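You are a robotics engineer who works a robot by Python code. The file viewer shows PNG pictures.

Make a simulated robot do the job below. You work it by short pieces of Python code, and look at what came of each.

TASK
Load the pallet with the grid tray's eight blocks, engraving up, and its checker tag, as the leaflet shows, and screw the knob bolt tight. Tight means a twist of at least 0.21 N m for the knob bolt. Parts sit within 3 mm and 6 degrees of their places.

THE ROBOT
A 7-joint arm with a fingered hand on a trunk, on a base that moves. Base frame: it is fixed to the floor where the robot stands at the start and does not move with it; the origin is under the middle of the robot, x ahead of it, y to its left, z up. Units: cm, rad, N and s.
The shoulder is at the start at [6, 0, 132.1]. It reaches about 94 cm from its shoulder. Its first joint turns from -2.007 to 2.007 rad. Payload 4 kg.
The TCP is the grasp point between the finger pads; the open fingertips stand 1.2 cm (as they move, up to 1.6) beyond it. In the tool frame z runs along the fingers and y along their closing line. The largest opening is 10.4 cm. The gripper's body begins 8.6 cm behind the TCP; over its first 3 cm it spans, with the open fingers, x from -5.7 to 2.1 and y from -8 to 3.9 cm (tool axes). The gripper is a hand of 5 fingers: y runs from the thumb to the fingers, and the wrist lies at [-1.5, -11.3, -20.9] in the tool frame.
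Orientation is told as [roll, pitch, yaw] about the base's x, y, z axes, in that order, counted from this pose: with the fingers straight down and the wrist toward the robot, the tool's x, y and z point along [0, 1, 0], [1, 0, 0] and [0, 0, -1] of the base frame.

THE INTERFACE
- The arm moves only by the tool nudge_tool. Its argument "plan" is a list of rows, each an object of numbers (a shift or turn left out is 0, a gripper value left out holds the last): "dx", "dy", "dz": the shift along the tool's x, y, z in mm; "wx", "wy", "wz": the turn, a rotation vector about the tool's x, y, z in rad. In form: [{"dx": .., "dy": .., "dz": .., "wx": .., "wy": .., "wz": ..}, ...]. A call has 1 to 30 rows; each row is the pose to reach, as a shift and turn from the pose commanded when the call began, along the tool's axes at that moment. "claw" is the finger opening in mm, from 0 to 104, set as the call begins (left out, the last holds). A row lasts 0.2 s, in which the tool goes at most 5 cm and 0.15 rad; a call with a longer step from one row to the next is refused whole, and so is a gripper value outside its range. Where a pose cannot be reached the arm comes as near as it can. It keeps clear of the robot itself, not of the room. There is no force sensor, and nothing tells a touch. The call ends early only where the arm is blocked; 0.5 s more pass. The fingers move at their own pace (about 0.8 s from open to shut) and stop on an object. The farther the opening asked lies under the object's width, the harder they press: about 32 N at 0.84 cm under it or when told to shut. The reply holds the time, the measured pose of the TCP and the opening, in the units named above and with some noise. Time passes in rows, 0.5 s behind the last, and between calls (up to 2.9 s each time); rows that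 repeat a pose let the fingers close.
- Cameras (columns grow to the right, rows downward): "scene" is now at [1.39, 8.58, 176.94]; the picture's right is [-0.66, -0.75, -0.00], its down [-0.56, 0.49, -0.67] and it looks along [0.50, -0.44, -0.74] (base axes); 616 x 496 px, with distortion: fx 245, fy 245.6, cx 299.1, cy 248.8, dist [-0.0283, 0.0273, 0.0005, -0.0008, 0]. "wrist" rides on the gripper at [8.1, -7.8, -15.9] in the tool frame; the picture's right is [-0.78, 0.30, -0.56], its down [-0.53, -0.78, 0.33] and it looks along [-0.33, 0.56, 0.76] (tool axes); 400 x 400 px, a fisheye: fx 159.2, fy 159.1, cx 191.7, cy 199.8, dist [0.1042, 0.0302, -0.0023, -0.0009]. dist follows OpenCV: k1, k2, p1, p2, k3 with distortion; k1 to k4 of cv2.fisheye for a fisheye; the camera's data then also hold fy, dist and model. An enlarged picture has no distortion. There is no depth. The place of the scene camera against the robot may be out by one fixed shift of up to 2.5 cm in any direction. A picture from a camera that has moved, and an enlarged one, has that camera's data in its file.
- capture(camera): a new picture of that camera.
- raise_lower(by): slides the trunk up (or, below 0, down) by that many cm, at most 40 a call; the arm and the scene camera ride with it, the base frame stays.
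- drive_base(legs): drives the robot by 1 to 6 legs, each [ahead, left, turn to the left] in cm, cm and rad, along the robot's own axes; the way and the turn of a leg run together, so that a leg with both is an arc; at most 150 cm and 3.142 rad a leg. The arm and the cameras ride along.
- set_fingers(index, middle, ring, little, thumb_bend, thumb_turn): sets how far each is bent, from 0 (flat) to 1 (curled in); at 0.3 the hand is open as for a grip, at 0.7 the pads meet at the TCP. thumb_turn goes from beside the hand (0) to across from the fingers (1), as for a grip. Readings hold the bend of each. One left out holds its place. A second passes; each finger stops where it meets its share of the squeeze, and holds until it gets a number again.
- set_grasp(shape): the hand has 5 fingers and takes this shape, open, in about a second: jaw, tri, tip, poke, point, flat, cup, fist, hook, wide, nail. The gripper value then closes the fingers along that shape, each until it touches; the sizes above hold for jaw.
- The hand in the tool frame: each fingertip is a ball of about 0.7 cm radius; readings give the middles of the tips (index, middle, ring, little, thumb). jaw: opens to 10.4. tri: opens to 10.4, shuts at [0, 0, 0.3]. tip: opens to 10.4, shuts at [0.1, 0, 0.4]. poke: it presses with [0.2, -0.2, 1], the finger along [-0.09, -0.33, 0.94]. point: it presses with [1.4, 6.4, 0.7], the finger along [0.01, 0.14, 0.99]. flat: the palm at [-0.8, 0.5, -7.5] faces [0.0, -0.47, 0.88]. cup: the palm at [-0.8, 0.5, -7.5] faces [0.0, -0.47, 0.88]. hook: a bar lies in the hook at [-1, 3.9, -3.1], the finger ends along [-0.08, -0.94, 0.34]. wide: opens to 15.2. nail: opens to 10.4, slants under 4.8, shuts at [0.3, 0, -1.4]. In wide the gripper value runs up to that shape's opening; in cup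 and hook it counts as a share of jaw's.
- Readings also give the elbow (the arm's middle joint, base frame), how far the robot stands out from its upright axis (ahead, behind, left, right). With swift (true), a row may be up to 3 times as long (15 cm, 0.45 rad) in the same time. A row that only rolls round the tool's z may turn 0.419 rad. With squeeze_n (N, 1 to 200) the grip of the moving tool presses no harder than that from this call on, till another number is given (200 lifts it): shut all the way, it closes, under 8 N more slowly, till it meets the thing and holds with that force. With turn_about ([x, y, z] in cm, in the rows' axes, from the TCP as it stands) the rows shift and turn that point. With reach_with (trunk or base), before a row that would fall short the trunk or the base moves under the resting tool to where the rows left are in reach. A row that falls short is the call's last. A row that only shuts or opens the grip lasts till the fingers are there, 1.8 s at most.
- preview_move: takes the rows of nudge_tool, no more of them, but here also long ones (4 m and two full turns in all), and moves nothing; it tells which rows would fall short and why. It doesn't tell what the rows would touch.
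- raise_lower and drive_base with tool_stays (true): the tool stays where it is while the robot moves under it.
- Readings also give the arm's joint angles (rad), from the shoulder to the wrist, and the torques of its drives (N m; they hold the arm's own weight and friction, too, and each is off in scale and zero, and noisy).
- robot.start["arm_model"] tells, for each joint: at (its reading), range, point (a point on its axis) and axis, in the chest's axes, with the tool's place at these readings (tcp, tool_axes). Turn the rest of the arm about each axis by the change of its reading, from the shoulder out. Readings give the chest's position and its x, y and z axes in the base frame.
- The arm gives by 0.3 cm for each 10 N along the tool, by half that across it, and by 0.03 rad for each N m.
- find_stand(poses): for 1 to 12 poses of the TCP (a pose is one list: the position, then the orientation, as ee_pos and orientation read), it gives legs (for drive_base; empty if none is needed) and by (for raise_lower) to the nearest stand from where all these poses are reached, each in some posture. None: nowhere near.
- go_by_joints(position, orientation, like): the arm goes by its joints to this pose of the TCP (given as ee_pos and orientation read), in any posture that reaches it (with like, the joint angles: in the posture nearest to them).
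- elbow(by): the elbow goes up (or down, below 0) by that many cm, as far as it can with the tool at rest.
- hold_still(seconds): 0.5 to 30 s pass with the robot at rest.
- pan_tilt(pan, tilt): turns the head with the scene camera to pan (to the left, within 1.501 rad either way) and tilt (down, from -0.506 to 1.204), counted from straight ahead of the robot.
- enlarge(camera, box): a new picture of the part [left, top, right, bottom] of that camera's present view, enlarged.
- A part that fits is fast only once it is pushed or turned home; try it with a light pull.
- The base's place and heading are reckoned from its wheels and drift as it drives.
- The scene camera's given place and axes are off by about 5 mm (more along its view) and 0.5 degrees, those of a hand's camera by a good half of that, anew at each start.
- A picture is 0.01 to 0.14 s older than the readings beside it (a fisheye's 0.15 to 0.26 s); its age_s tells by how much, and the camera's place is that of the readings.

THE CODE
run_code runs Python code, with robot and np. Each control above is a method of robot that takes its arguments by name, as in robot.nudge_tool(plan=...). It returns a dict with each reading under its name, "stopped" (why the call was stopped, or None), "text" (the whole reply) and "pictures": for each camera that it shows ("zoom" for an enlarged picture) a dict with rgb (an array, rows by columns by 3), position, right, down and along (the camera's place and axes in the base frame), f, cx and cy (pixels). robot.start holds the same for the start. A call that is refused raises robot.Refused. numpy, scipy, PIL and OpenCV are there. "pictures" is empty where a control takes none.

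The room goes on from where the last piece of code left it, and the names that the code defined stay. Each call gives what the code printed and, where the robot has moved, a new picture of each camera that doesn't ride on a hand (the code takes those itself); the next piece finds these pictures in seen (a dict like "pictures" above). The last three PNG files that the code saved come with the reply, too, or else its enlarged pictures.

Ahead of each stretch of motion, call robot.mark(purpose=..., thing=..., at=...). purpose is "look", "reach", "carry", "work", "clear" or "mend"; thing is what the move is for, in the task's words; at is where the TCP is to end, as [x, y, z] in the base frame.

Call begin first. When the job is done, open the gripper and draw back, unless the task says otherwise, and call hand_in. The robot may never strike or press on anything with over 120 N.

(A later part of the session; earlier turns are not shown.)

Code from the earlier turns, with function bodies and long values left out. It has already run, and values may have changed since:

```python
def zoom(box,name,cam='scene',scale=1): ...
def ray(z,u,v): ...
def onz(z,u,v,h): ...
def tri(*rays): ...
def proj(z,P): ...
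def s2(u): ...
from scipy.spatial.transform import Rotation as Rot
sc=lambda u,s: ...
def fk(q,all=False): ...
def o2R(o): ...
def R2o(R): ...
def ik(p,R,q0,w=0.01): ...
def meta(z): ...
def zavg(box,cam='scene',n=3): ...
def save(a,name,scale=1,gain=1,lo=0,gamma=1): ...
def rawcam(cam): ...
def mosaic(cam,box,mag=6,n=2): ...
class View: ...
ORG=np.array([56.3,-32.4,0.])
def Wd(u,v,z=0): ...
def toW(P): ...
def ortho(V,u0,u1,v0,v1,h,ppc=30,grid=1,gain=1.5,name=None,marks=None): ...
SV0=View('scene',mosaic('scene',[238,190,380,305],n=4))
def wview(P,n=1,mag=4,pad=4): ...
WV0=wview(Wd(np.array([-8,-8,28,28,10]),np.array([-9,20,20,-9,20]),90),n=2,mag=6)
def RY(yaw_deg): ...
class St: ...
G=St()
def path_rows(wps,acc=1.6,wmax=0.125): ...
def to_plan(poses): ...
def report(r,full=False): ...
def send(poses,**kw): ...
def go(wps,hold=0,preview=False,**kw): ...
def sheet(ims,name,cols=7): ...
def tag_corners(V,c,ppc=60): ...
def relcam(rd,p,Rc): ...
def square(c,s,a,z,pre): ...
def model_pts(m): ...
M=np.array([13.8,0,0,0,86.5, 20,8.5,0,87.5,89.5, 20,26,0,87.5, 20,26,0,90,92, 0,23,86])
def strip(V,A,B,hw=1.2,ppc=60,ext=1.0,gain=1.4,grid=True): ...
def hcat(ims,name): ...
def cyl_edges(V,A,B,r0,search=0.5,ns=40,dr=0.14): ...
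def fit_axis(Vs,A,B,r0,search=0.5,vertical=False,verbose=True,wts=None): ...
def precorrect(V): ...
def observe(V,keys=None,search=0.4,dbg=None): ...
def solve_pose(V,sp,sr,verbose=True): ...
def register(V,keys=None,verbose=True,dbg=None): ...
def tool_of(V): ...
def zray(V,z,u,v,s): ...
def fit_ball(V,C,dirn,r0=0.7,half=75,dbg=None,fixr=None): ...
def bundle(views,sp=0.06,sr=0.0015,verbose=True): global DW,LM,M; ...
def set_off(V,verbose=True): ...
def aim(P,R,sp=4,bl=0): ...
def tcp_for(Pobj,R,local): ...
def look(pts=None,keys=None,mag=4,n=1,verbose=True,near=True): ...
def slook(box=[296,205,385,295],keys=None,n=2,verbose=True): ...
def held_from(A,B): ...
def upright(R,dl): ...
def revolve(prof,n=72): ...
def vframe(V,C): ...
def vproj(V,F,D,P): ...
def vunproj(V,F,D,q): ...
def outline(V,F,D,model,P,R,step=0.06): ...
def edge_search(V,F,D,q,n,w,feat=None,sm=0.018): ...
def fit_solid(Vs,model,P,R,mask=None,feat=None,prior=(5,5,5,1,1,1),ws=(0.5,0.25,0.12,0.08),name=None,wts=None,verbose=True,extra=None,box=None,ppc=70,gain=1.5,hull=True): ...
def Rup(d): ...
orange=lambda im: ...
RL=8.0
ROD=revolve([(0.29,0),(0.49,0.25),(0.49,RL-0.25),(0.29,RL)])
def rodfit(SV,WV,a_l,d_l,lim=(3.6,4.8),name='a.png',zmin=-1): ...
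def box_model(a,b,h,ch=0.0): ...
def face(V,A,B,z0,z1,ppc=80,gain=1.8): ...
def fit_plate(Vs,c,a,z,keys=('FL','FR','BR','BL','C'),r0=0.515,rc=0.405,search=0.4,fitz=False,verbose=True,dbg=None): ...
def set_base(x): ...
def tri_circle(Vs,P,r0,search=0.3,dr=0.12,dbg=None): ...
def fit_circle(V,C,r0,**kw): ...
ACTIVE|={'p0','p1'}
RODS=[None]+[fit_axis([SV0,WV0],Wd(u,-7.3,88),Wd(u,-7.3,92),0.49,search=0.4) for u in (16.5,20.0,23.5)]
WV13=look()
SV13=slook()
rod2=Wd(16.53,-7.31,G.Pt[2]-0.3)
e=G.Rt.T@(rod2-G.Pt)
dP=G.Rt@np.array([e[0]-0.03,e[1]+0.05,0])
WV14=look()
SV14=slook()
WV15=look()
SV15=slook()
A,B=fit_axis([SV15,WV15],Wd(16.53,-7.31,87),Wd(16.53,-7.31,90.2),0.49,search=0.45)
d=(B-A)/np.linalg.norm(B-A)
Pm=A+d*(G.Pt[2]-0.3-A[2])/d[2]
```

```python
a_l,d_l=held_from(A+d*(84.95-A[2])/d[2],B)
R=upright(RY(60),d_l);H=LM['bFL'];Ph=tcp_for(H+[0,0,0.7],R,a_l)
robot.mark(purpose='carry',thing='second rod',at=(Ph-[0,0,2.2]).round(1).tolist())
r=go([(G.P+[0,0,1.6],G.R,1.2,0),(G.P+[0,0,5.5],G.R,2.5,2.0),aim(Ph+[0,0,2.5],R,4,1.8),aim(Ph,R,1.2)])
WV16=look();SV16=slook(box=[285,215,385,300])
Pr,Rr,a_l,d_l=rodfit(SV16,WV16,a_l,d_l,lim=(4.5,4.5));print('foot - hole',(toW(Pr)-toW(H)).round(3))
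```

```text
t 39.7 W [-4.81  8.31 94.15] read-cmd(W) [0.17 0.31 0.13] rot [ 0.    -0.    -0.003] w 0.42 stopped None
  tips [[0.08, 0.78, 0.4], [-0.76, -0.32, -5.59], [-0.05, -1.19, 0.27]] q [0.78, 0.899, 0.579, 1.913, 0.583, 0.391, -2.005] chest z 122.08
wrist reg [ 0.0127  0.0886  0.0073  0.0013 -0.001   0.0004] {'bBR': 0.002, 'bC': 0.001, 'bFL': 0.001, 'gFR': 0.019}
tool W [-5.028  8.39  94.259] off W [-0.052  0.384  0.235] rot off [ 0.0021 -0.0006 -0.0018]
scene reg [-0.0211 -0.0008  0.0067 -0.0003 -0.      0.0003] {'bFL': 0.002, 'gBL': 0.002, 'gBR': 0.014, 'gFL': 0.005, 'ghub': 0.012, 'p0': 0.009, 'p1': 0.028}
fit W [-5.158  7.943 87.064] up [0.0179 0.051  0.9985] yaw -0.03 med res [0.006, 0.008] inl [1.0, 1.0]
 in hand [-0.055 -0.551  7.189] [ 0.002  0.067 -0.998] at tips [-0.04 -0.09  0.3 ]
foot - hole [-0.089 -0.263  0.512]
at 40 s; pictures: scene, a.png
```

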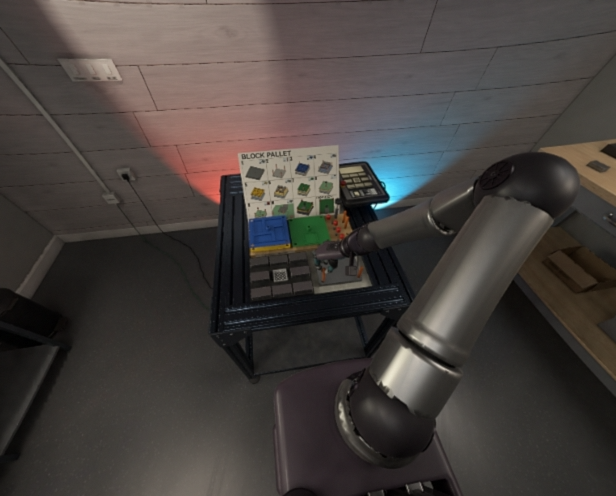

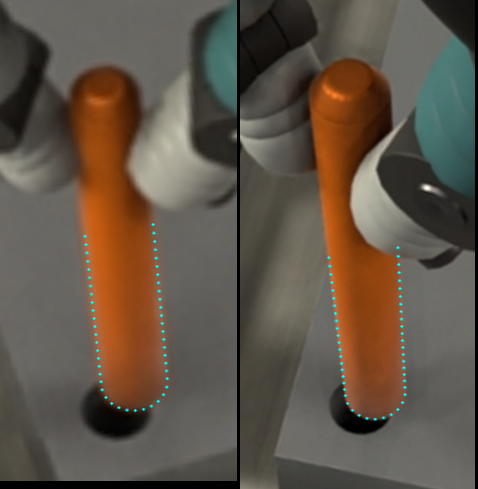

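```python
R=upright(G.Rt,d_l)
r=go([aim(tcp_for(H+[0,0,0.12],R,a_l),R,1.0)])
WV17=look();SV17=slook(box=[285,215,385,300])
Pr,Rr,a_l,d_l=rodfit(SV17,WV17,a_l,d_l,lim=(4.5,4.5));print('foot - hole',(toW(Pr)-toW(H)).round(3))
```

```text
t 40.8 W [-4.99  8.03 93.84] read-cmd(W) [0.03 0.13 0.19] rot [-0.001  0.001 -0.003] w 0.42 stopped None
  tips [[0.08, 0.78, 0.4], [-0.76, -0.32, -5.59], [-0.05, -1.19, 0.27]] q [0.846, 0.948, 0.618, 1.904, 0.586, 0.408, -2.058] chest z 122.08
wrist reg [-0.0954  0.088  -0.0129  0.0002  0.0012 -0.0002] {'bBR': 0.007, 'bC': 0.007, 'bFL': 0.001, 'gFR': 0.004, 'p0': 0.019}
tool W [-5.048  8.095 93.915] off W [-0.032  0.193  0.268] rot off [-0.0004  0.001  -0.0013]
scene reg [-0.0235 -0.018   0.0024 -0.     -0.0001  0.0001] {'bBL': 0.007, 'bFL': 0.002, 'gBL': 0.01, 'gBR': 0.015, 'gFL': 0.007, 'ghub': 0.014, 'p0': 0.013}
fit W [-5.041  7.995 86.641] up [-0.0016  0.0023  1.    ] yaw -0.00 med res [0.007, 0.007] inl [1.0, 1.0]
 in hand [-0.067 -0.548  7.254] [ 0.004  0.065 -0.998] at tips [-0.04 -0.09  0.3 ]
foot - hole [ 0.028 -0.212  0.088]
at 41 s; pictures: scene, a.png
```

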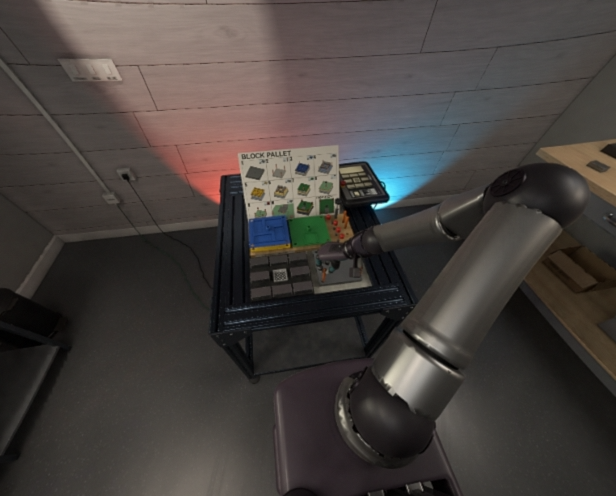

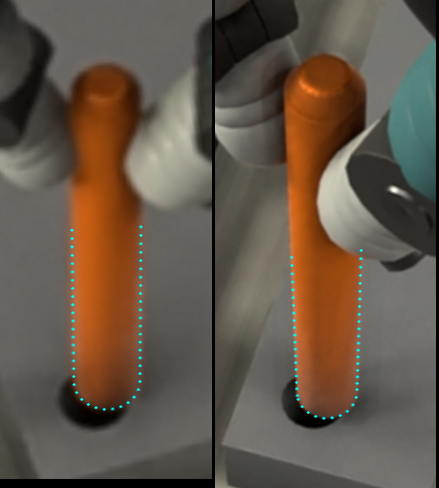

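```python
dP=Wd(-0.02,0.13,0)-Wd(0,0,0)
r=go([(G.P+dP,G.R,0.3,0),(G.P+dP+[0,0,-1.45],G.R,0.45)])
WV18=look();SV18=slook(box=[285,215,385,300])
def rodtop(Vs,H,z,name='a.png',lo=2.2):
    Pr,Rr=fit_solid(Vs,ROD,np.r_[H[:2],z],Rup([0,0,1]),mask=lambda m,j:(m[:,2]>7.6)|((m[:,2]>lo)&(m[:,2]<4.6)),feat=orange,prior=(1,1,1,0.1,0.1,0.001),name=name)
    print(' top z %.2f'%(Pr+Rr[:,2]*RL)[2],'at rim - hole',(toW(Pr+Rr[:,2]*(H[2]-Pr[2]))-toW(H)).round(3));return Pr,Rr
rodtop([SV17,WV17],H,86.64)
rodtop([SV18,WV18],H,85.2);print(r['joint torques'])
```

```text
t 42.0 W [-5.02  8.19 92.41] read-cmd(W) [0.02 0.16 0.21] rot [-0.001  0.001 -0.003] w 0.42 stopped None
  tips [[0.08, 0.78, 0.4], [-0.76, -0.32, -5.59], [-0.05, -1.19, 0.27]] q [0.848, 0.993, 0.62, 1.895, 0.581, 0.379, -2.079] chest z 122.08
wrist reg [-0.0324  0.0604  0.0583 -0.0004 -0.0002 -0.0006] {'bBR': 0.008, 'bC': 0.006, 'p0': 0.021}
tool W [-5.095  8.235 92.527] off W [-0.059  0.203  0.33 ] rot off [ 0.0009 -0.0006 -0.0018]
scene reg [-0.0367 -0.0104  0.0019 -0.0004 -0.0001  0.0005] {'bBL': 0.008, 'gBL': 0.006, 'gBR': 0.012, 'gFL': 0.011, 'gFR': 0.003, 'ghub': 0.013, 'p0': 0.013, 'p1': 0.034}
fit W [-5.016  7.989 86.882] up [-0.0095  0.0044  0.9999] yaw 0.00 med res [0.011, 0.009] inl [1.0, 0.89]
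 top z 94.88 at rim - hole [ 0.056 -0.219  0.   ]
fit W [-5.097  8.153 85.533] up [-0.0062 -0.0009  1.    ] yaw -0.00 med res [0.015, 0.006] inl [1.0, 0.96]
 top z 93.53 at rim - hole [-0.035 -0.054 -0.   ]
[-0.23, -15.0, 3.57, -3.67, -0.2, 0.51, 0.03]
at 42 s; pictures: scene, a.png
```

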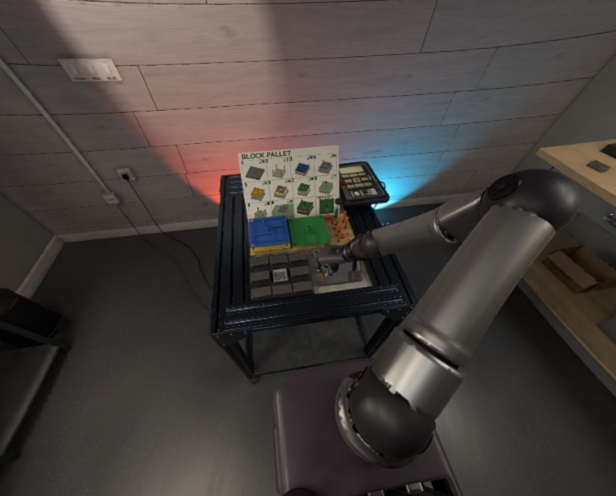

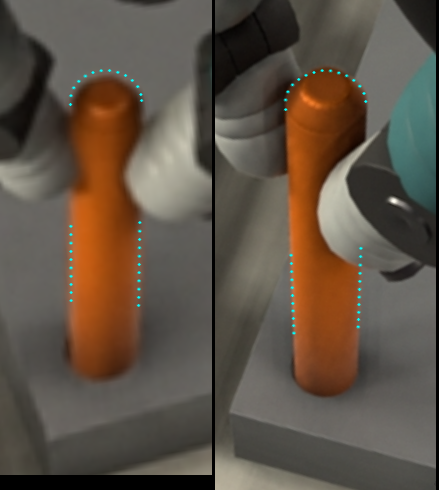

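```python
RL=8.24;ROD=revolve([(0.29,0),(0.49,0.25),(0.49,RL-0.25),(0.29,RL)])
def rodtop(Vs,H,z,name='a.png',lo=2.2):
    Pr,Rr=fit_solid(Vs,ROD,np.r_[H[:2],z],Rup([0,0,1]),mask=lambda m,j:(m[:,2]>RL-0.4)|((m[:,2]>lo)&(m[:,2]<4.6)),feat=orange,prior=(1,1,1,0.1,0.1,0.001),name=name)
    print(' top z %.2f'%(Pr+Rr[:,2]*RL)[2],'at rim - hole',(toW(Pr+Rr[:,2]*(H[2]-Pr[2]))-toW(H)).round(3));return Pr,Rr
robot.mark(purpose='work',thing='second rod',at=(G.Pt-[0,0,0.5]).round(1).tolist())
r=go([(G.P+[0,0,-0.85],G.R,0.3)],squeeze_n=8)
WV19=look();SV19=slook(box=[285,215,385,300])
rodtop([SV19,WV19],H,84.9);print(r['joint torques'])
rodtop([SV19,WV19],LM['bFR'],84.9,name='b.png');
```

```text
t 43.1 W [-5.18  8.24 91.92] read-cmd(W) [-0.15  0.21  0.57] rot [ 0.004 -0.002 -0.001] w 0.34 stopped None
  tips [[0.08, 0.78, 0.4], [-0.71, -0.23, -5.85], [0.04, -1.11, 0.32]] q [0.85, 1.012, 0.621, 1.892, 0.576, 0.368, -2.087] chest z 122.12
wrist reg [ 0.002   0.1144 -0.0099  0.0022  0.0004 -0.0008] {'bBR': 0.002, 'bC': 0.007, 'bFL': 0.006, 'p0': 0.003}
tool W [-5.144  8.263 91.864] off W [-0.107  0.231  0.517] rot off [ 0.003  -0.0009 -0.0015]
scene reg [ 0.1125 -0.0757 -0.0544 -0.      0.0006  0.0002] {'bBL': 0.021, 'bFL': 0.019, 'gBL': 0.018, 'gBR': 0.003, 'gFL': 0.014, 'gFR': 0.008, 'ghub': 0.01, 'p0': 0.007}
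fit W [-5.051  8.223 84.862] up [-0.0015 -0.0025  1.    ] yaw -0.00 med res [0.012, 0.007] inl [0.93, 0.97]
 top z 93.10 at rim - hole [ 0.015  0.012 -0.   ]
[-0.06, -13.64, 1.66, -2.95, -0.56, -0.09, -0.02]
fit W [-4.528 -5.921 84.57 ] up [-0.0627  0.0452  0.997 ] yaw 0.08 med res [0.012, 0.0] inl [0.97, 1.0]
 top z 92.79 at rim - hole [ 0.581 -0.393 -0.006]
at 43 s; pictures: scene, a.png, b.png
```

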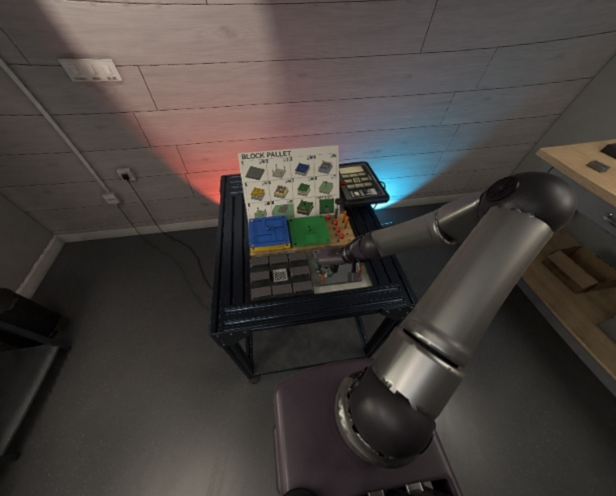

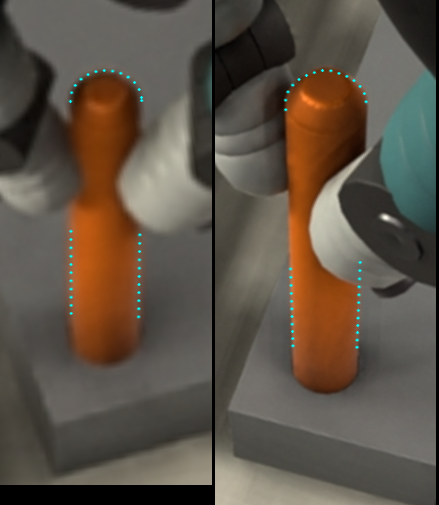

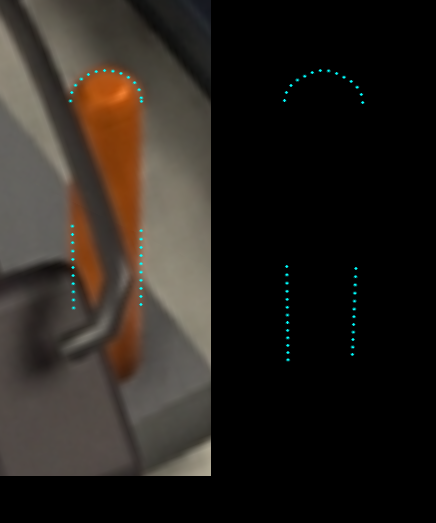

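```python
def nominal_off():
    G.off=Wd(-0.08,0.22,0.2)-Wd(0,0,0);G.roff=Rot.from_rotvec([0.002,0.001,-0.0025]).as_matrix()
def seq(first,wps):
    P0_,R0s=G.P,G.R;G.P,G.R=first[-1];poses=list(first)+path_rows(wps);G.P,G.R=P0_,R0s
    assert len(poses)<=30,len(poses)
    pv=robot.preview_move(plan=to_plan(poses));assert 'every row is in reach' in pv['text'],pv['text']
    return poses
nominal_off()
R=RY(42);Pg=tcp_for(Wd(20.04,-7.33,91.9),R,[0.06,-0.05,0])
robot.mark(purpose='reach',thing='third rod',at=Pg.round(1).tolist())
P1=G.P+[0,0,0.3]
r=send(seq([(P1,G.R)]*2,[(P1+[0,0,5.0],G.R,2.5,2.2),aim(Pg+[0,0,5.0],R,4,2.3),aim(Pg,R,1.3)]),claw=22)
def rod_in_tool(SV,WV,uv):
    A,B=fit_axis([SV,WV],Wd(*uv,87),Wd(*uv,90.2),0.49,search=0.45)
    d=(B-A)/np.linalg.norm(B-A);Pm=A+d*(G.Pt[2]-0.3-A[2])/d[2];e=G.Rt.T@(Pm-G.Pt);print('tilt',toW(ORG+d).round(4),'rod at tips in tool',e.round(3));return A,B,d,e
WV20=look();SV20=slook(box=[285,205,385,300])
A,B,d,e=rod_in_tool(SV20,WV20,(20.05,-7.32))
save(WV20.T[-1]['rgb'],'a.png',2,gain=1.4);save(SV20.T[0]['rgb'],'b.png',1.6,gain=1.6)
```

```text
t 46.6 W [20.2  -7.49 92.06] read-cmd(W) [0.   0.07 0.36] rot [ 0.004  0.002 -0.002] w 2.28 stopped None
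  tips [[-0.04, 1.83, 0.37], [-0.96, -0.38, -4.7], [-0.02, -1.93, 0.31]] q [0.49, 1.382, 0.257, 0.674, 0.452, 0.897, -1.461] chest z 122.17
wrist reg [ 0.0812  0.0259  0.3707  0.0006 -0.0012  0.0001] {'bBL': 0.005, 'bBR': 0.001, 'bC': 0.005, 'gBL': 0.002, 'gBR': 0.019, 'gFL': 0.008, 'gFR': 0.024, 'ghub': 0.015, 'p1': 0.008, 'uFR': 0.036, 'yBR': 0.017, 'yFR': 0.012}
tool W [20.187 -7.519 92.466] off W [-0.01   0.043  0.766] rot off [ 0.0034  0.0019 -0.0007]
scene reg [-0.0143 -0.0456 -0.0094  0.0005 -0.0003 -0.0002] {'bBL': 0.007, 'bBR': 0.005, 'bC': 0.003, 'gBL': 0.011, 'gBR': 0.006, 'gFL': 0.002, 'gFR': 0.016, 'ghub': 0.014, 'uFR': 0.011}
A [20.049 -7.328 87.   ] B [20.042 -7.336 90.2  ] r,rms [(0.484, 0.009), (0.495, 0.002)] res [0. 0.] [-0. -0.]
tilt [-0.0021 -0.0025  1.    ] rod at tips in tool [0.231 0.009 0.3  ]
at 47 s; pictures: scene, a.png, b.png
```

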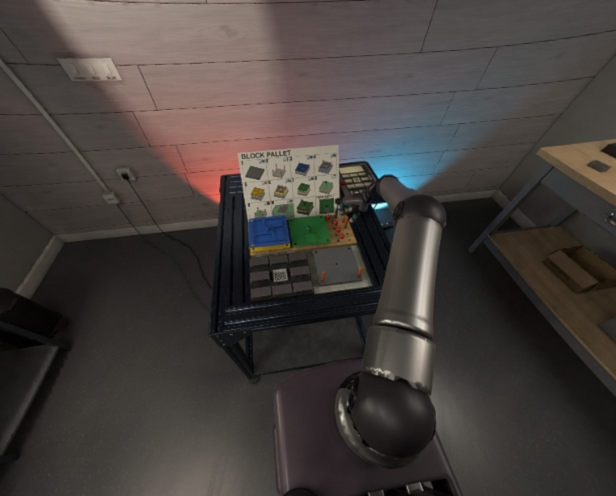

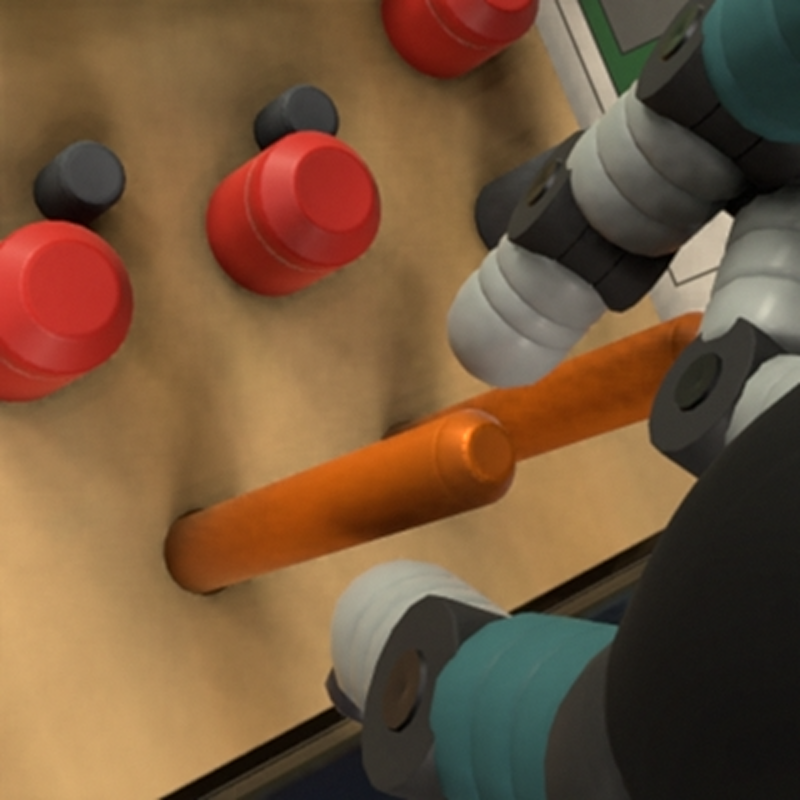

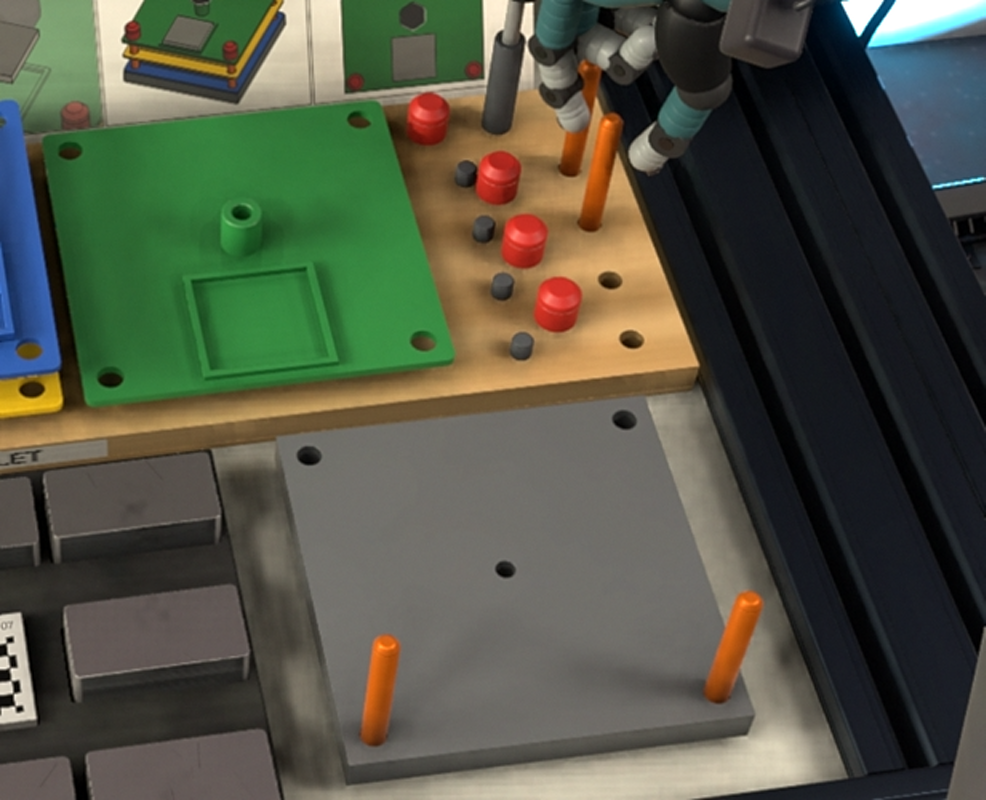

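```python
ACTIVE.discard('bFL')
WV20=look();SV20=slook(box=[285,205,385,300])
A,B,d,e=rod_in_tool(SV20,WV20,(20.05,-7.32))
x=fit_plate([SV20,WV20],M[1:3],M[3],M[4],keys=('BR','BL','C'));print(M[1:4])
save(WV20.T[-1]['rgb'],'a.png',1.5,gain=1.4)
```

```text
wrist reg [ 0.0812  0.027   0.3691  0.0006 -0.0012  0.0001] {'bBL': 0.005, 'bBR': 0.001, 'bC': 0.006, 'gBL': 0.003, 'gBR': 0.018, 'gFL': 0.008, 'gFR': 0.024, 'ghub': 0.017, 'p1': 0.013, 'uFR': 0.038, 'yBR': 0.017, 'yFR': 0.011}
tool W [20.187 -7.517 92.465] off W [-0.01   0.044  0.765] rot off [ 0.0034  0.0019 -0.0007]
scene reg [-0.0078 -0.0214 -0.0083  0.0004 -0.0003 -0.0004] {'bBL': 0.005, 'bBR': 0.005, 'bC': 0.002, 'gBL': 0.017, 'gBR': 0.014, 'gFL': 0.004, 'gFR': 0.014, 'ghub': 0.012, 'uFR': 0.009}
A [20.027 -7.325 87.   ] B [20.023 -7.333 90.2  ] r,rms [(0.484, 0.009), (0.494, 0.002)] res [ 0. -0.] [ 0. -0.]
tilt [-0.0014 -0.0024  1.    ] rod at tips in tool [ 0.245 -0.003  0.3  ]
plate [ 1.672  1.303 -0.012 86.553] [('s', 'BR', 0.006), ('s', 'BL', 0.004), ('s', 'C', 0.001), ('w', 'BR', 0.002), ('w', 'BL', 0.004), ('w', 'C', 0.005)]
[ 1.67115323  1.30165693 -0.01208873]
at 47 s; pictures: a.png
```

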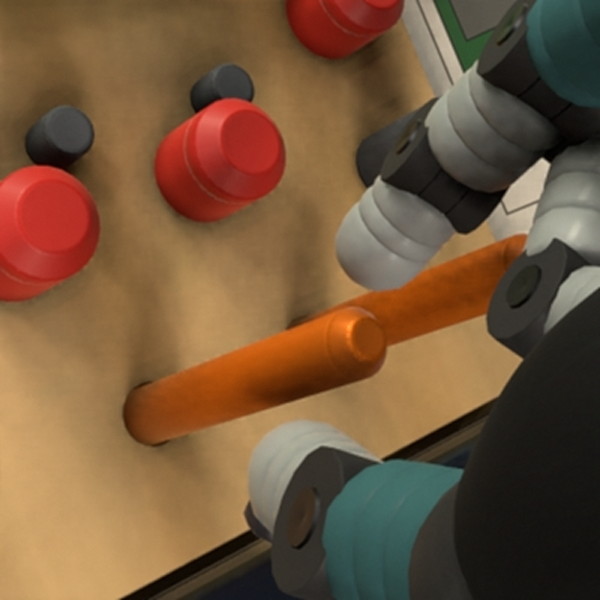

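```python
P1=G.P+G.Rt@np.array([0.16,0.03,0.1])
r=send([(P1,G.R)]*2,claw=0,squeeze_n=5)
if r['width']>1.0: r=send([(P1,G.R)],claw=0)
WV21=look();SV21=slook(box=[285,205,385,300])
A,B,d,e=rod_in_tool(SV21,WV21,(20.05,-7.32))
save(WV21.T[-1]['rgb'],'a.png',1.5,gain=1.4)
```

```text
t 47.6 W [20.11 -7.24 92.  ] read-cmd(W) [-0.01  0.18  0.4 ] rot [ 0.003 -0.001 -0.002] w 0.14 stopped None
  tips [[0.1, 0.88, 0.5], [-0.96, -0.38, -4.7], [-0.06, -1.26, 0.29]] q [0.49, 1.377, 0.258, 0.686, 0.452, 0.887, -1.463] chest z 122.17
wrist reg [ 0.0734 -0.0534 -0.0265 -0.0005 -0.0006  0.0004] {'bBL': 0.006, 'bBR': 0.003, 'bC': 0.002, 'gBL': 0.006, 'gBR': 0.007, 'gFL': 0.012, 'gFR': 0.016, 'ghub': 0.016, 'p1': 0.019, 'yBR': 0.015, 'yFR': 0.016}
tool W [20.085 -7.328 91.895] off W [-0.027  0.095  0.295] rot off [ 0.0013  0.0001 -0.0015]
scene reg [-0.0004 -0.041  -0.0256  0.0004 -0.0002 -0.0003] {'bBL': 0.006, 'bBR': 0.005, 'bC': 0.002, 'gBL': 0.013, 'gBR': 0.002, 'gFL': 0.001, 'gFR': 0.014, 'ghub': 0.011, 'uFR': 0.008}
A [20.032 -7.338 87.   ] B [20.002 -7.347 90.2  ] r,rms [(0.484, 0.008), (0.492, 0.003)] res [-0. -0.] [0. 0.]
tilt [-0.0097 -0.0029  0.9999] rod at tips in tool [ 0.048 -0.088  0.3  ]
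at 48 s; pictures: scene, a.png
```

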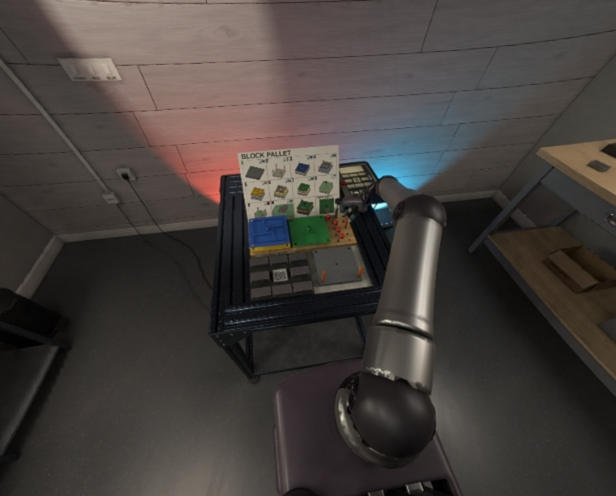

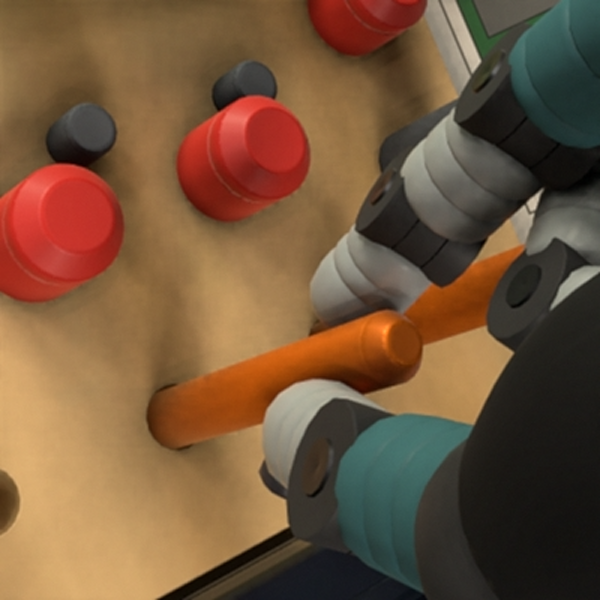

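```python
d_l=np.array([0.003,0.05,-1]);d_l/=np.linalg.norm(d_l);a_l=np.array([0.05,-0.09,0.3])-d_l*6.9
nominal_off()
R=upright(RY(60),d_l);H=LM['bBL'];Ph=tcp_for(H+[0,0,0.55],R,a_l)
robot.mark(purpose='carry',thing='third rod',at=(Ph-[0,0,2.2]).round(1).tolist())
r=go([(G.P+[0,0,1.6],G.R,1.2,0),(G.P+[0,0,5.5],G.R,2.5,2.0),aim(Ph+[0,0,2.8],R,4,1.8),aim(Ph,R,1.2)],hold=1)
WV22=look();SV22=slook(box=[280,205,385,300])
Pr,Rr,a_l,d_l=rodfit(SV22,WV22,a_l,d_l,lim=(4.5,4.5));print('foot - hole',(toW(Pr)-toW(H)).round(3))
```

```text
t 50.2 W [ 8.65  7.98 94.46] read-cmd(W) [-0.08  0.12  0.35] rot [ 0.001  0.004 -0.001] w 0.23 stopped None
  tips [[0.1, 0.84, 0.45], [-0.85, -0.15, -5.71], [0.02, -1.21, 0.29]] q [0.534, 1.061, 0.445, 1.405, 0.506, 0.646, -1.78] chest z 122.17
wrist reg [ 0.0204  0.0639  0.2369  0.0003 -0.0013 -0.0005] {'bBL': 0.002, 'bBR': 0.003, 'bC': 0.002, 'gBR': 0.008, 'gFL': 0.009, 'gFR': 0.012}
tool W [ 8.651  8.099 94.703] off W [-0.086  0.238  0.596] rot off [0.0008 0.0034 0.0009]
scene reg [-0.0265 -0.059  -0.004   0.0005 -0.0002  0.0001] {'bBL': 0.009, 'bBR': 0.007, 'bC': 0.002, 'gBL': 0.013, 'gFL': 0.002, 'gFR': 0.01, 'uBR': 0.026, 'uFR': 0.013}
fit W [ 8.759  8.242 87.087] up [-0.0096 -0.0255  0.9996] yaw -0.01 med res [0.007, 0.01] inl [1.0, 0.96]
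 in hand [-0.052 -0.183  7.615] [-0.     0.021 -1.   ] at tips [-0.05 -0.03  0.3 ]
foot - hole [0.183 0.201 0.534]
at 50 s; pictures: scene, a.png
```

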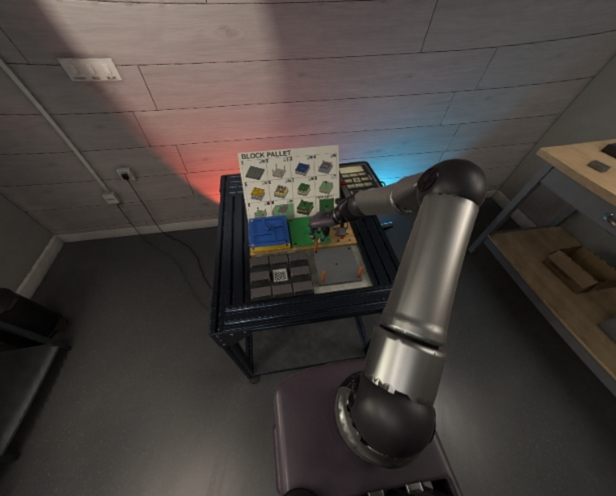

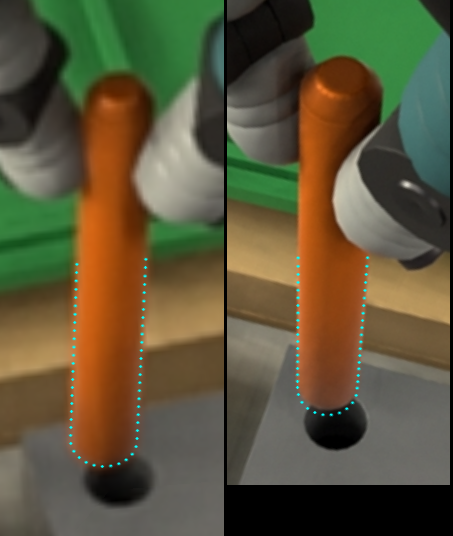

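```python
_pr=path_rows
def path_rows(wps,ease=True,**kw):
    out=_pr(wps,**kw)
    if ease:
        Pe,Re=out[-1];Pp,Rp=out[-2] if len(out)>1 else (G.P,G.R)
        rv=Rot.from_matrix(Rp@Re.T).as_rotvec();L=max(np.linalg.norm(Pp-Pe),np.linalg.norm(rv)*20,1e-6)
        mk=lambda s:(Pe+(Pp-Pe)*s,Rot.from_rotvec(rv*s).as_matrix()@Re)
        out=out[:-1]+[mk(min(0.12/L,0.25)),mk(min(0.03/L,0.07)),(Pe,Re)]
    return out
def rod_mono(WV,a_l,d_l,grip,name='a.png'):
    s=(0.3-a_l[2])/d_l[2];model=ROD-[0,0,s]
    Pg_,Rr=fit_solid([WV],model,G.Pt+G.Rt@np.r_[grip,0.3],Rup(G.Rt@d_l),mask=lambda m,j:(m[:,2]+s<4.5)|(m[:,2]+s>RL-0.4),feat=orange,prior=(0.03,0.03,1,1,1,0.001),name=name)
    Pr=Pg_-Rr[:,2]*s;a,d=held_from(Pr,Pr+Rr[:,2]);print(' in hand',a.round(3),d.round(3),'at tips',(a+d*(0.3-a[2])/d[2]).round(2));return Pr,Rr,a,d
Pr,Rr,a_l,d_l=rod_mono(WV22,a_l*[1,1,0]+[0,0,7.2],d_l,[0.05,-0.06]);print('foot - hole',(toW(Pr)-toW(H)).round(3))
G.off[2]=0.3
R=upright(G.Rt,d_l)
r=go([aim(tcp_for(H+[0,0,0.15],R,a_l),R,1.0)])
WV23=look();SV23=slook(box=[280,205,385,300])
Pr,Rr,a_l,d_l=rodfit(SV23,WV23,a_l,d_l,lim=(4.5,4.5));print('foot - hole',(toW(Pr)-toW(H)).round(3))
_=rod_mono(WV23,a_l,d_l,[0.05,-0.06],name='b.png')
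```

```text
fit W [ 8.573  8.011 94.396] up [-0.0125 -0.0297  0.9995] yaw -0.01 med res [0.004] inl [1.0]
 in hand [ 0.022 -0.236  7.202] [-0.     0.015 -1.   ] at tips [ 0.02 -0.13  0.3 ]
foot - hole [0.084 0.174 0.945]
t 51.1 W [ 8.74  8.07 93.85] read-cmd(W) [-0.    0.17  0.24] rot [ 0.001 -0.003  0.   ] w 0.18 stopped None
  tips [[0.1, 0.84, 0.45], [-0.85, -0.15, -5.71], [0.02, -1.21, 0.29]] q [0.51, 1.063, 0.424, 1.398, 0.492, 0.634, -1.763] chest z 122.17
wrist reg [ 0.0541 -0.0025 -0.1446  0.003  -0.0024 -0.0004] {'bBL': 0.008, 'bBR': 0.011, 'bC': 0.006, 'gBR': 0.015, 'gFL': 0.028, 'gFR': 0.017}
tool W [ 8.738  8.112 93.89 ] off W [-0.006  0.211  0.282] rot off [ 0.003  -0.0046  0.0014]
scene reg [-0.0372 -0.046  -0.0155  0.0002 -0.0002  0.0002] {'bBL': 0.01, 'bBR': 0.006, 'bC': 0.002, 'gBL': 0.016, 'gFL': 0.011, 'gFR': 0.016, 'uFR': 0.017}
fit W [ 8.692  8.041 86.612] up [-0.0088 -0.0025  1.    ] yaw 0.00 med res [0.008, 0.007] inl [1.0, 1.0]
 in hand [ 0.035 -0.249  7.274] [ 0.002  0.016 -1.   ] at tips [ 0.05 -0.14  0.3 ]
foot - hole [ 0.116 -0.     0.059]
fit W [ 8.528  7.987 93.821] up [-0.0135 -0.0058  0.9999] yaw -0.00 med res [0.003] inl [1.0]
 in hand [ 0.089 -0.29   7.038] [ 0.005  0.011 -1.   ] at tips [ 0.12 -0.22  0.3 ]
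at 51 s; pictures: scene, a.png, b.png
```

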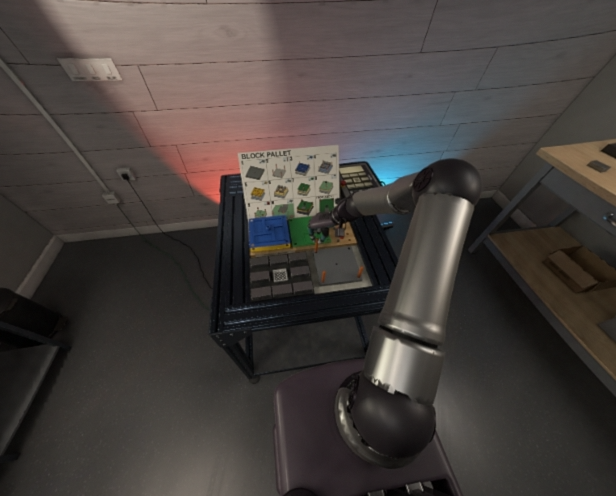

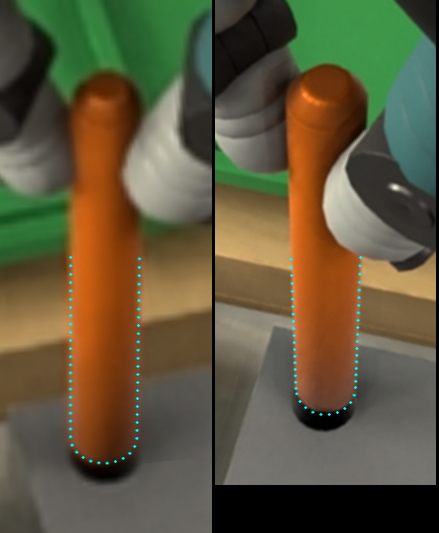

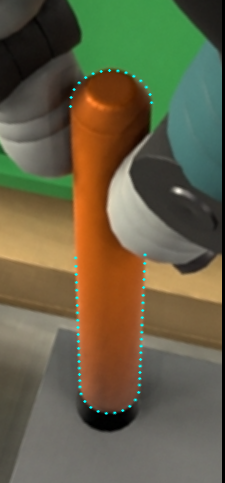

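```python
dP=Wd(-0.06,0.0,0)-Wd(0,0,0)
r=go([(G.P+dP+[0,0,-0.1],G.R,0.3,0),(G.P+dP+[0,0,-1.4],G.R,0.5,0),(G.P+dP+[0,0,-2.15],G.R,0.35)],squeeze_n=8)
ACTIVE.discard('bBL')
WV24=look();SV24=slook(box=[280,205,385,300])
rodtop([SV24,WV24],H,84.9);print(r['joint torques'])
```

```text
t 52.8 W [ 8.64  8.05 91.94] read-cmd(W) [-0.05  0.14  0.48] rot [ 0.001 -0.003  0.   ] w 0.47 stopped None
  tips [[0.15, 0.84, 0.4], [-0.89, -0.23, -5.83], [0.01, -1.09, 0.35]] q [0.511, 1.105, 0.429, 1.388, 0.487, 0.607, -1.784] chest z 122.1
wrist reg [-0.0521  0.1564 -0.0213  0.0013  0.0005  0.0002] {'bBR': 0.001, 'bC': 0.003, 'gFL': 0.004, 'gFR': 0.01}
tool W [ 8.668  8.125 92.017] off W [-0.016  0.224  0.56 ] rot off [ 0.0011 -0.0015  0.0014]
scene reg [-0.0394 -0.0376  0.0278  0.0004 -0.0001  0.    ] {'bBR': 0.005, 'bC': 0.006, 'gBL': 0.007, 'gFL': 0.006, 'uBR': 0.021, 'uFR': 0.005, 'yFR': 0.015}
fit W [ 8.542  8.057 84.811] up [ 0.0116 -0.0003  0.9999] yaw 0.00 med res [0.008, 0.007] inl [0.99, 0.93]
 top z 93.05 at rim - hole [-0.014  0.015 -0.   ]
[-0.54, -17.12, 2.09, -4.83, -0.32, 0.15, 0.0]
at 53 s; pictures: scene, a.png
```

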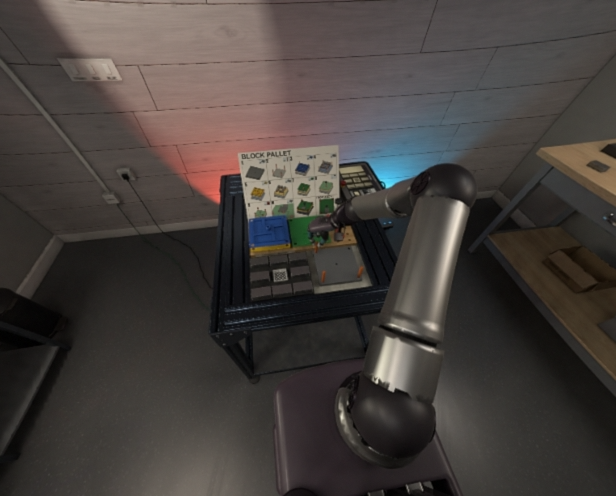

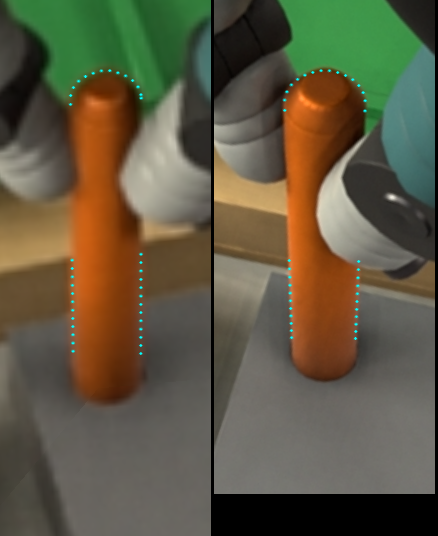

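```python
nominal_off();G.off[2]=0.27
R=RY(-30);Pg=tcp_for(Wd(23.54,-7.34,91.9),R,[0.06,-0.05,0])
robot.mark(purpose='reach',thing='fourth rod',at=Pg.round(1).tolist())
P1=G.P+[0,0,0.3]
r=send(seq([(P1,G.R)]*2,[(P1+[0,0,4.5],G.R,2.5,2.0),aim(Wd(19.5,-7.3,96.8),RY(-24),4.4,1.5),aim(Pg+[0,0,3.6],R,3,1.5),aim(Pg,R,1.3)]),claw=22)
WV25=look();SV25=slook(box=[280,205,385,300])
A,B=fit_axis([WV25,SV0,WV0],Wd(23.54,-7.33,87.5),Wd(23.54,-7.33,90.2),0.49,search=0.3)
e=G.Rt.T@(np.r_[B[:2],G.Pt[2]-0.3]-G.Pt);print(e)
save(WV25.T[-1]['rgb'],'a.png',1.5,gain=1.4);save(WV25.raw['rgb'],'b.png',2,gain=1.4)
```

```text
t 57.3 W [23.61 -7.39 91.87] read-cmd(W) [-0.02  0.24  0.24] rot [0.001 0.005 0.002] w 2.37 stopped None
  tips [[0.11, 1.91, 0.38], [-0.89, -0.27, -4.83], [0.03, -1.92, 0.26]] q [-0.089, 1.349, -0.689, 0.941, 0.812, 0.426, -0.044] chest z 122.04
wrist reg [ 0.0029 -0.0262  0.0179 -0.     -0.0006 -0.0015] {'bBR': 0.003, 'gBR': 0.018, 'gFR': 0.014}
tool W [23.555 -7.4   91.923] off W [-0.079  0.237  0.293] rot off [0.0006 0.0074 0.0018]
scene reg [-0.0148  0.0002  0.006  -0.0001  0.      0.    ] {'gBL': 0.002, 'gFL': 0.005, 'uBR': 0.02}
A [23.56  -7.312 87.5  ] B [23.558 -7.311 90.2  ] r,rms [(0.491, 0.003), (0.483, 0.009), (0.5, 0.011)] res [-0.  0. -0.] [ 0.004 -0.005  0.004]
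[ 0.08032068 -0.04043127  0.29972025]
at 57 s; pictures: scene, a.png, b.png
```

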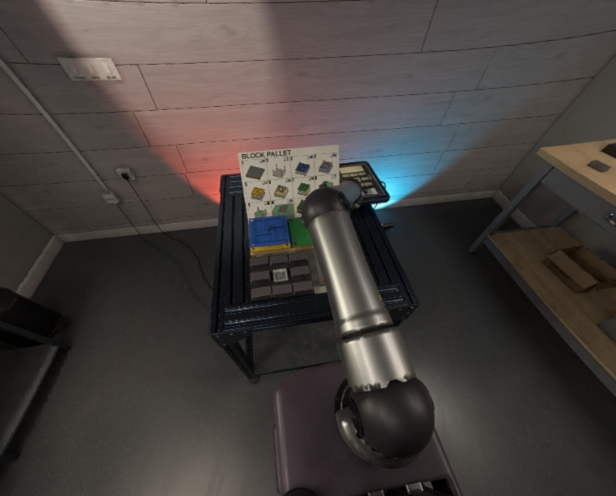

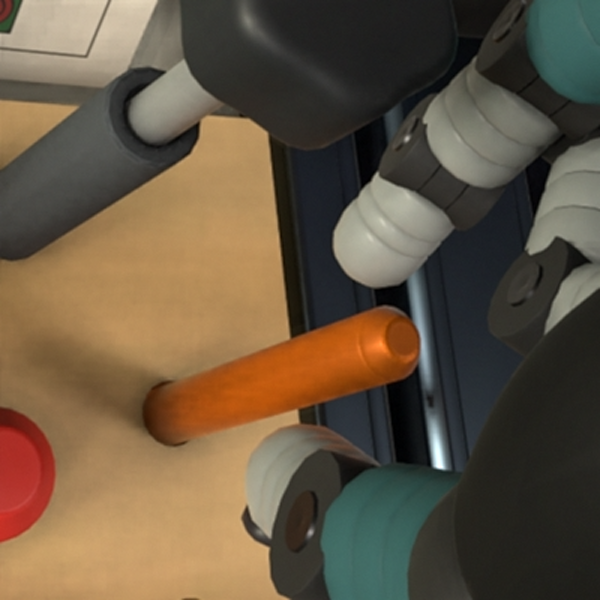

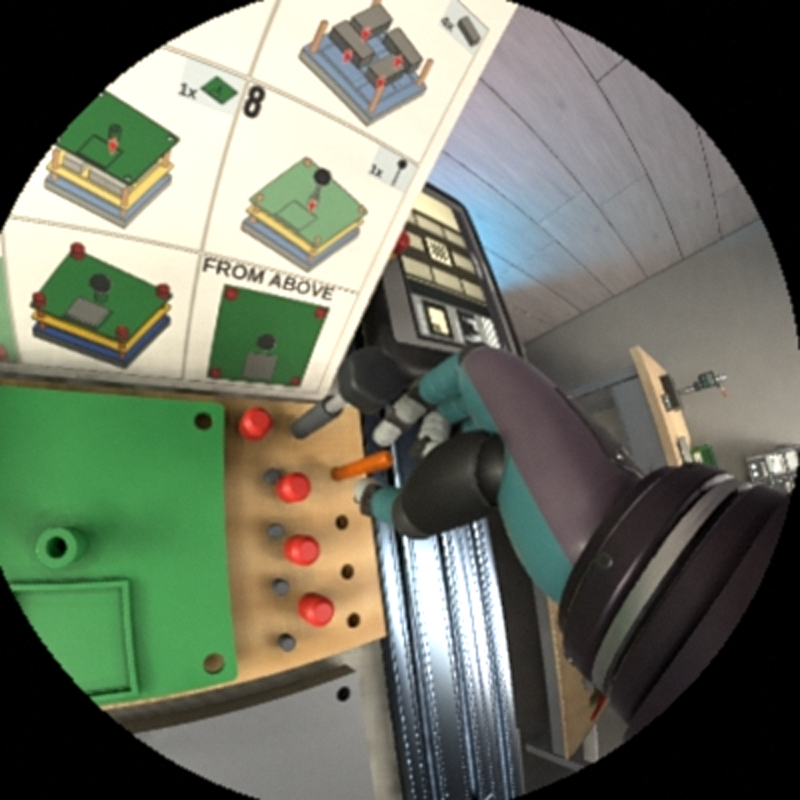

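```python
WV25.T+=[zavg([140,160,220,240],'wrist',2),zavg([110,195,180,265],'wrist',2),zavg([115,255,190,330],'wrist',2)]
r=send([(G.P,G.R)],claw=0,squeeze_n=5)
d_l=np.array([0.0,0.025,-1]);d_l/=np.linalg.norm(d_l);a_l=np.array([0.07,-0.1,0.3])-d_l*6.95
nominal_off();G.off[2]=0.27
R=upright(RY(52),d_l);H=LM['bBR'];Ph=tcp_for(H+[0,0,0.45],R,a_l)
robot.mark(purpose='carry',thing='fourth rod',at=(Ph-[0,0,2.1]).round(1).tolist())
r=go([(G.P+[0,0,1.6],G.R,1.2,0),(G.P+[0,0,4.8],G.R,2.5,1.5),aim(Wd(19,-7.2,97),RY(-18),4.4,1.5),aim(Ph+[0,0,2.5],R,4.4,1.5),aim(Ph,R,1.2)])
WV26=look();SV26=slook(box=[280,205,385,300])
Pr,Rr,a_l,d_l=rodfit(SV26,WV26,a_l,d_l,lim=(4.5,4.5));print('foot - hole',(toW(Pr)-toW(H)).round(3))
```

```text
t 59.0 W [23.63 -7.4  91.88] read-cmd(W) [-0.    0.24  0.25] rot [0.001 0.005 0.002] w 0.38 stopped None
  tips [[0.1, 0.99, 0.44], [-0.85, -0.3, -5.36], [0.0, -1.02, 0.28]] q [-0.089, 1.349, -0.689, 0.941, 0.812, 0.426, -0.044] chest z 122.04
t 62.8 W [ 8.51 -5.88 94.2 ] read-cmd(W) [-0.09 -0.09  0.21] rot [ 0.002  0.005 -0.003] w 0.36 stopped None
  tips [[0.1, 0.99, 0.44], [-0.86, -0.27, -5.66], [0.0, -1.02, 0.28]] q [0.651, 1.094, 0.3, 1.257, 0.572, 0.794, -1.836] chest z 122.1
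wrist reg [ 0.0689  0.0378  0.0211  0.0003  0.0001 -0.0001] {'bBR': 0.001, 'bC': 0.001, 'gBL': 0.012, 'gFL': 0.003, 'gFR': 0.018, 'ghub': 0.025, 'yBR': 0.03}
tool W [ 8.577 -5.72  94.227] off W [-0.026  0.073  0.242] rot off [ 0.0032  0.003  -0.0017]
scene reg [-0.0478 -0.038   0.028   0.0006 -0.0002 -0.    ] {'bBR': 0.008, 'bC': 0.007, 'gBL': 0.004, 'gBR': 0.009, 'gFL': 0.001, 'gFR': 0.007, 'ghub': 0.024, 'uBR': 0.032, 'uFR': 0.006}
fit W [ 8.524 -5.697 87.064] up [ 0.007  -0.0102  0.9999] yaw 0.00 med res [0.008, 0.007] inl [1.0, 1.0]
 in hand [ 0.041 -0.187  7.16 ] [-0.01  0.02 -1.  ] at tips [-0.03 -0.05  0.3 ]
foot - hole [ 0.113 -0.094  0.511]
at 63 s; pictures: scene, a.png
```

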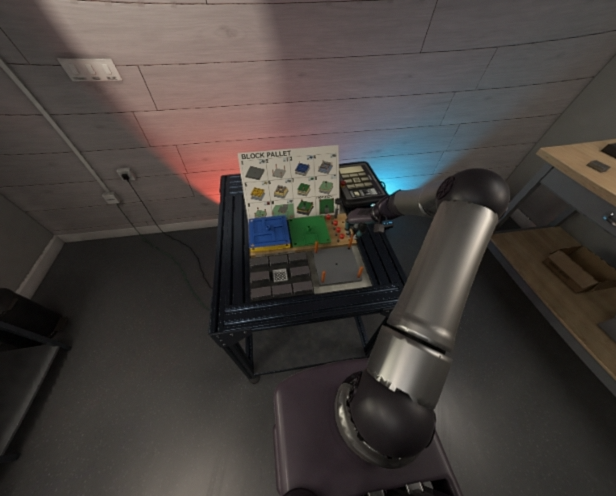

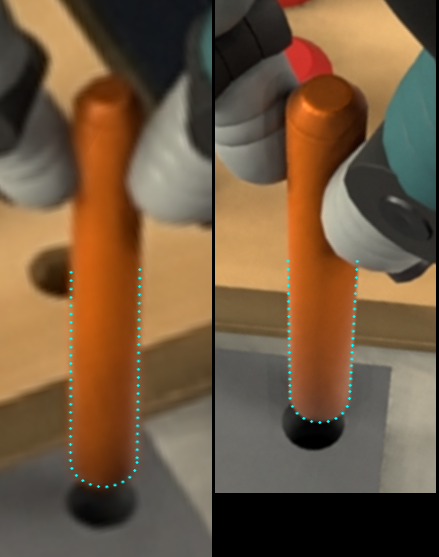

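```python
dP=Wd(-0.07,0.04,0)-Wd(0,0,0)
r=go([(G.P+dP+[0,0,-0.35],G.R,0.35,0),(G.P+dP+[0,0,-1.8],G.R,0.5,0),(G.P+dP+[0,0,-2.55],G.R,0.35)],squeeze_n=8)
ACTIVE.discard('bBR')
WV27=look();SV27=slook(box=[280,205,385,300])
rodtop([SV27,WV27],H,84.9);print(r['joint torques'])
```

```text
t 64.7 W [ 8.34 -5.5  91.94] read-cmd(W) [-0.19  0.25  0.5 ] rot [ 0.002  0.002 -0.003] w 0.27 stopped None
  tips [[0.18, 0.9, 0.4], [-0.78, -0.15, -5.83], [0.0, -1.02, 0.28]] q [0.654, 1.14, 0.309, 1.248, 0.572, 0.766, -1.862] chest z 122.21
wrist reg [ 0.0303  0.0343  0.0802  0.001  -0.0011 -0.0001] {'bC': 0.001, 'gBL': 0.006, 'gFL': 0.002, 'gFR': 0.016, 'ghub': 0.023, 'uBR': 0.015, 'yFR': 0.001}
tool W [ 8.437 -5.584 92.018] off W [-0.096  0.169  0.583] rot off [ 0.003   0.0019 -0.0024]
scene reg [-0.0403 -0.0127  0.0329  0.      0.      0.0003] {'bC': 0.002, 'gBL': 0.003, 'gBR': 0.013, 'gFL': 0.004, 'gFR': 0.001, 'ghub': 0.021, 'uBR': 0.018, 'uFR': 0.006}
fit W [ 8.426 -5.627 84.367] up [-0.0022  0.0016  1.    ] yaw -0.00 med res [0.008, 0.01] inl [0.99, 0.99]
 top z 92.61 at rim - hole [ 0.011 -0.02  -0.   ]
[-0.88, -16.99, 1.29, -5.71, -0.28, -0.18, -0.01]
at 65 s; pictures: scene, a.png
```

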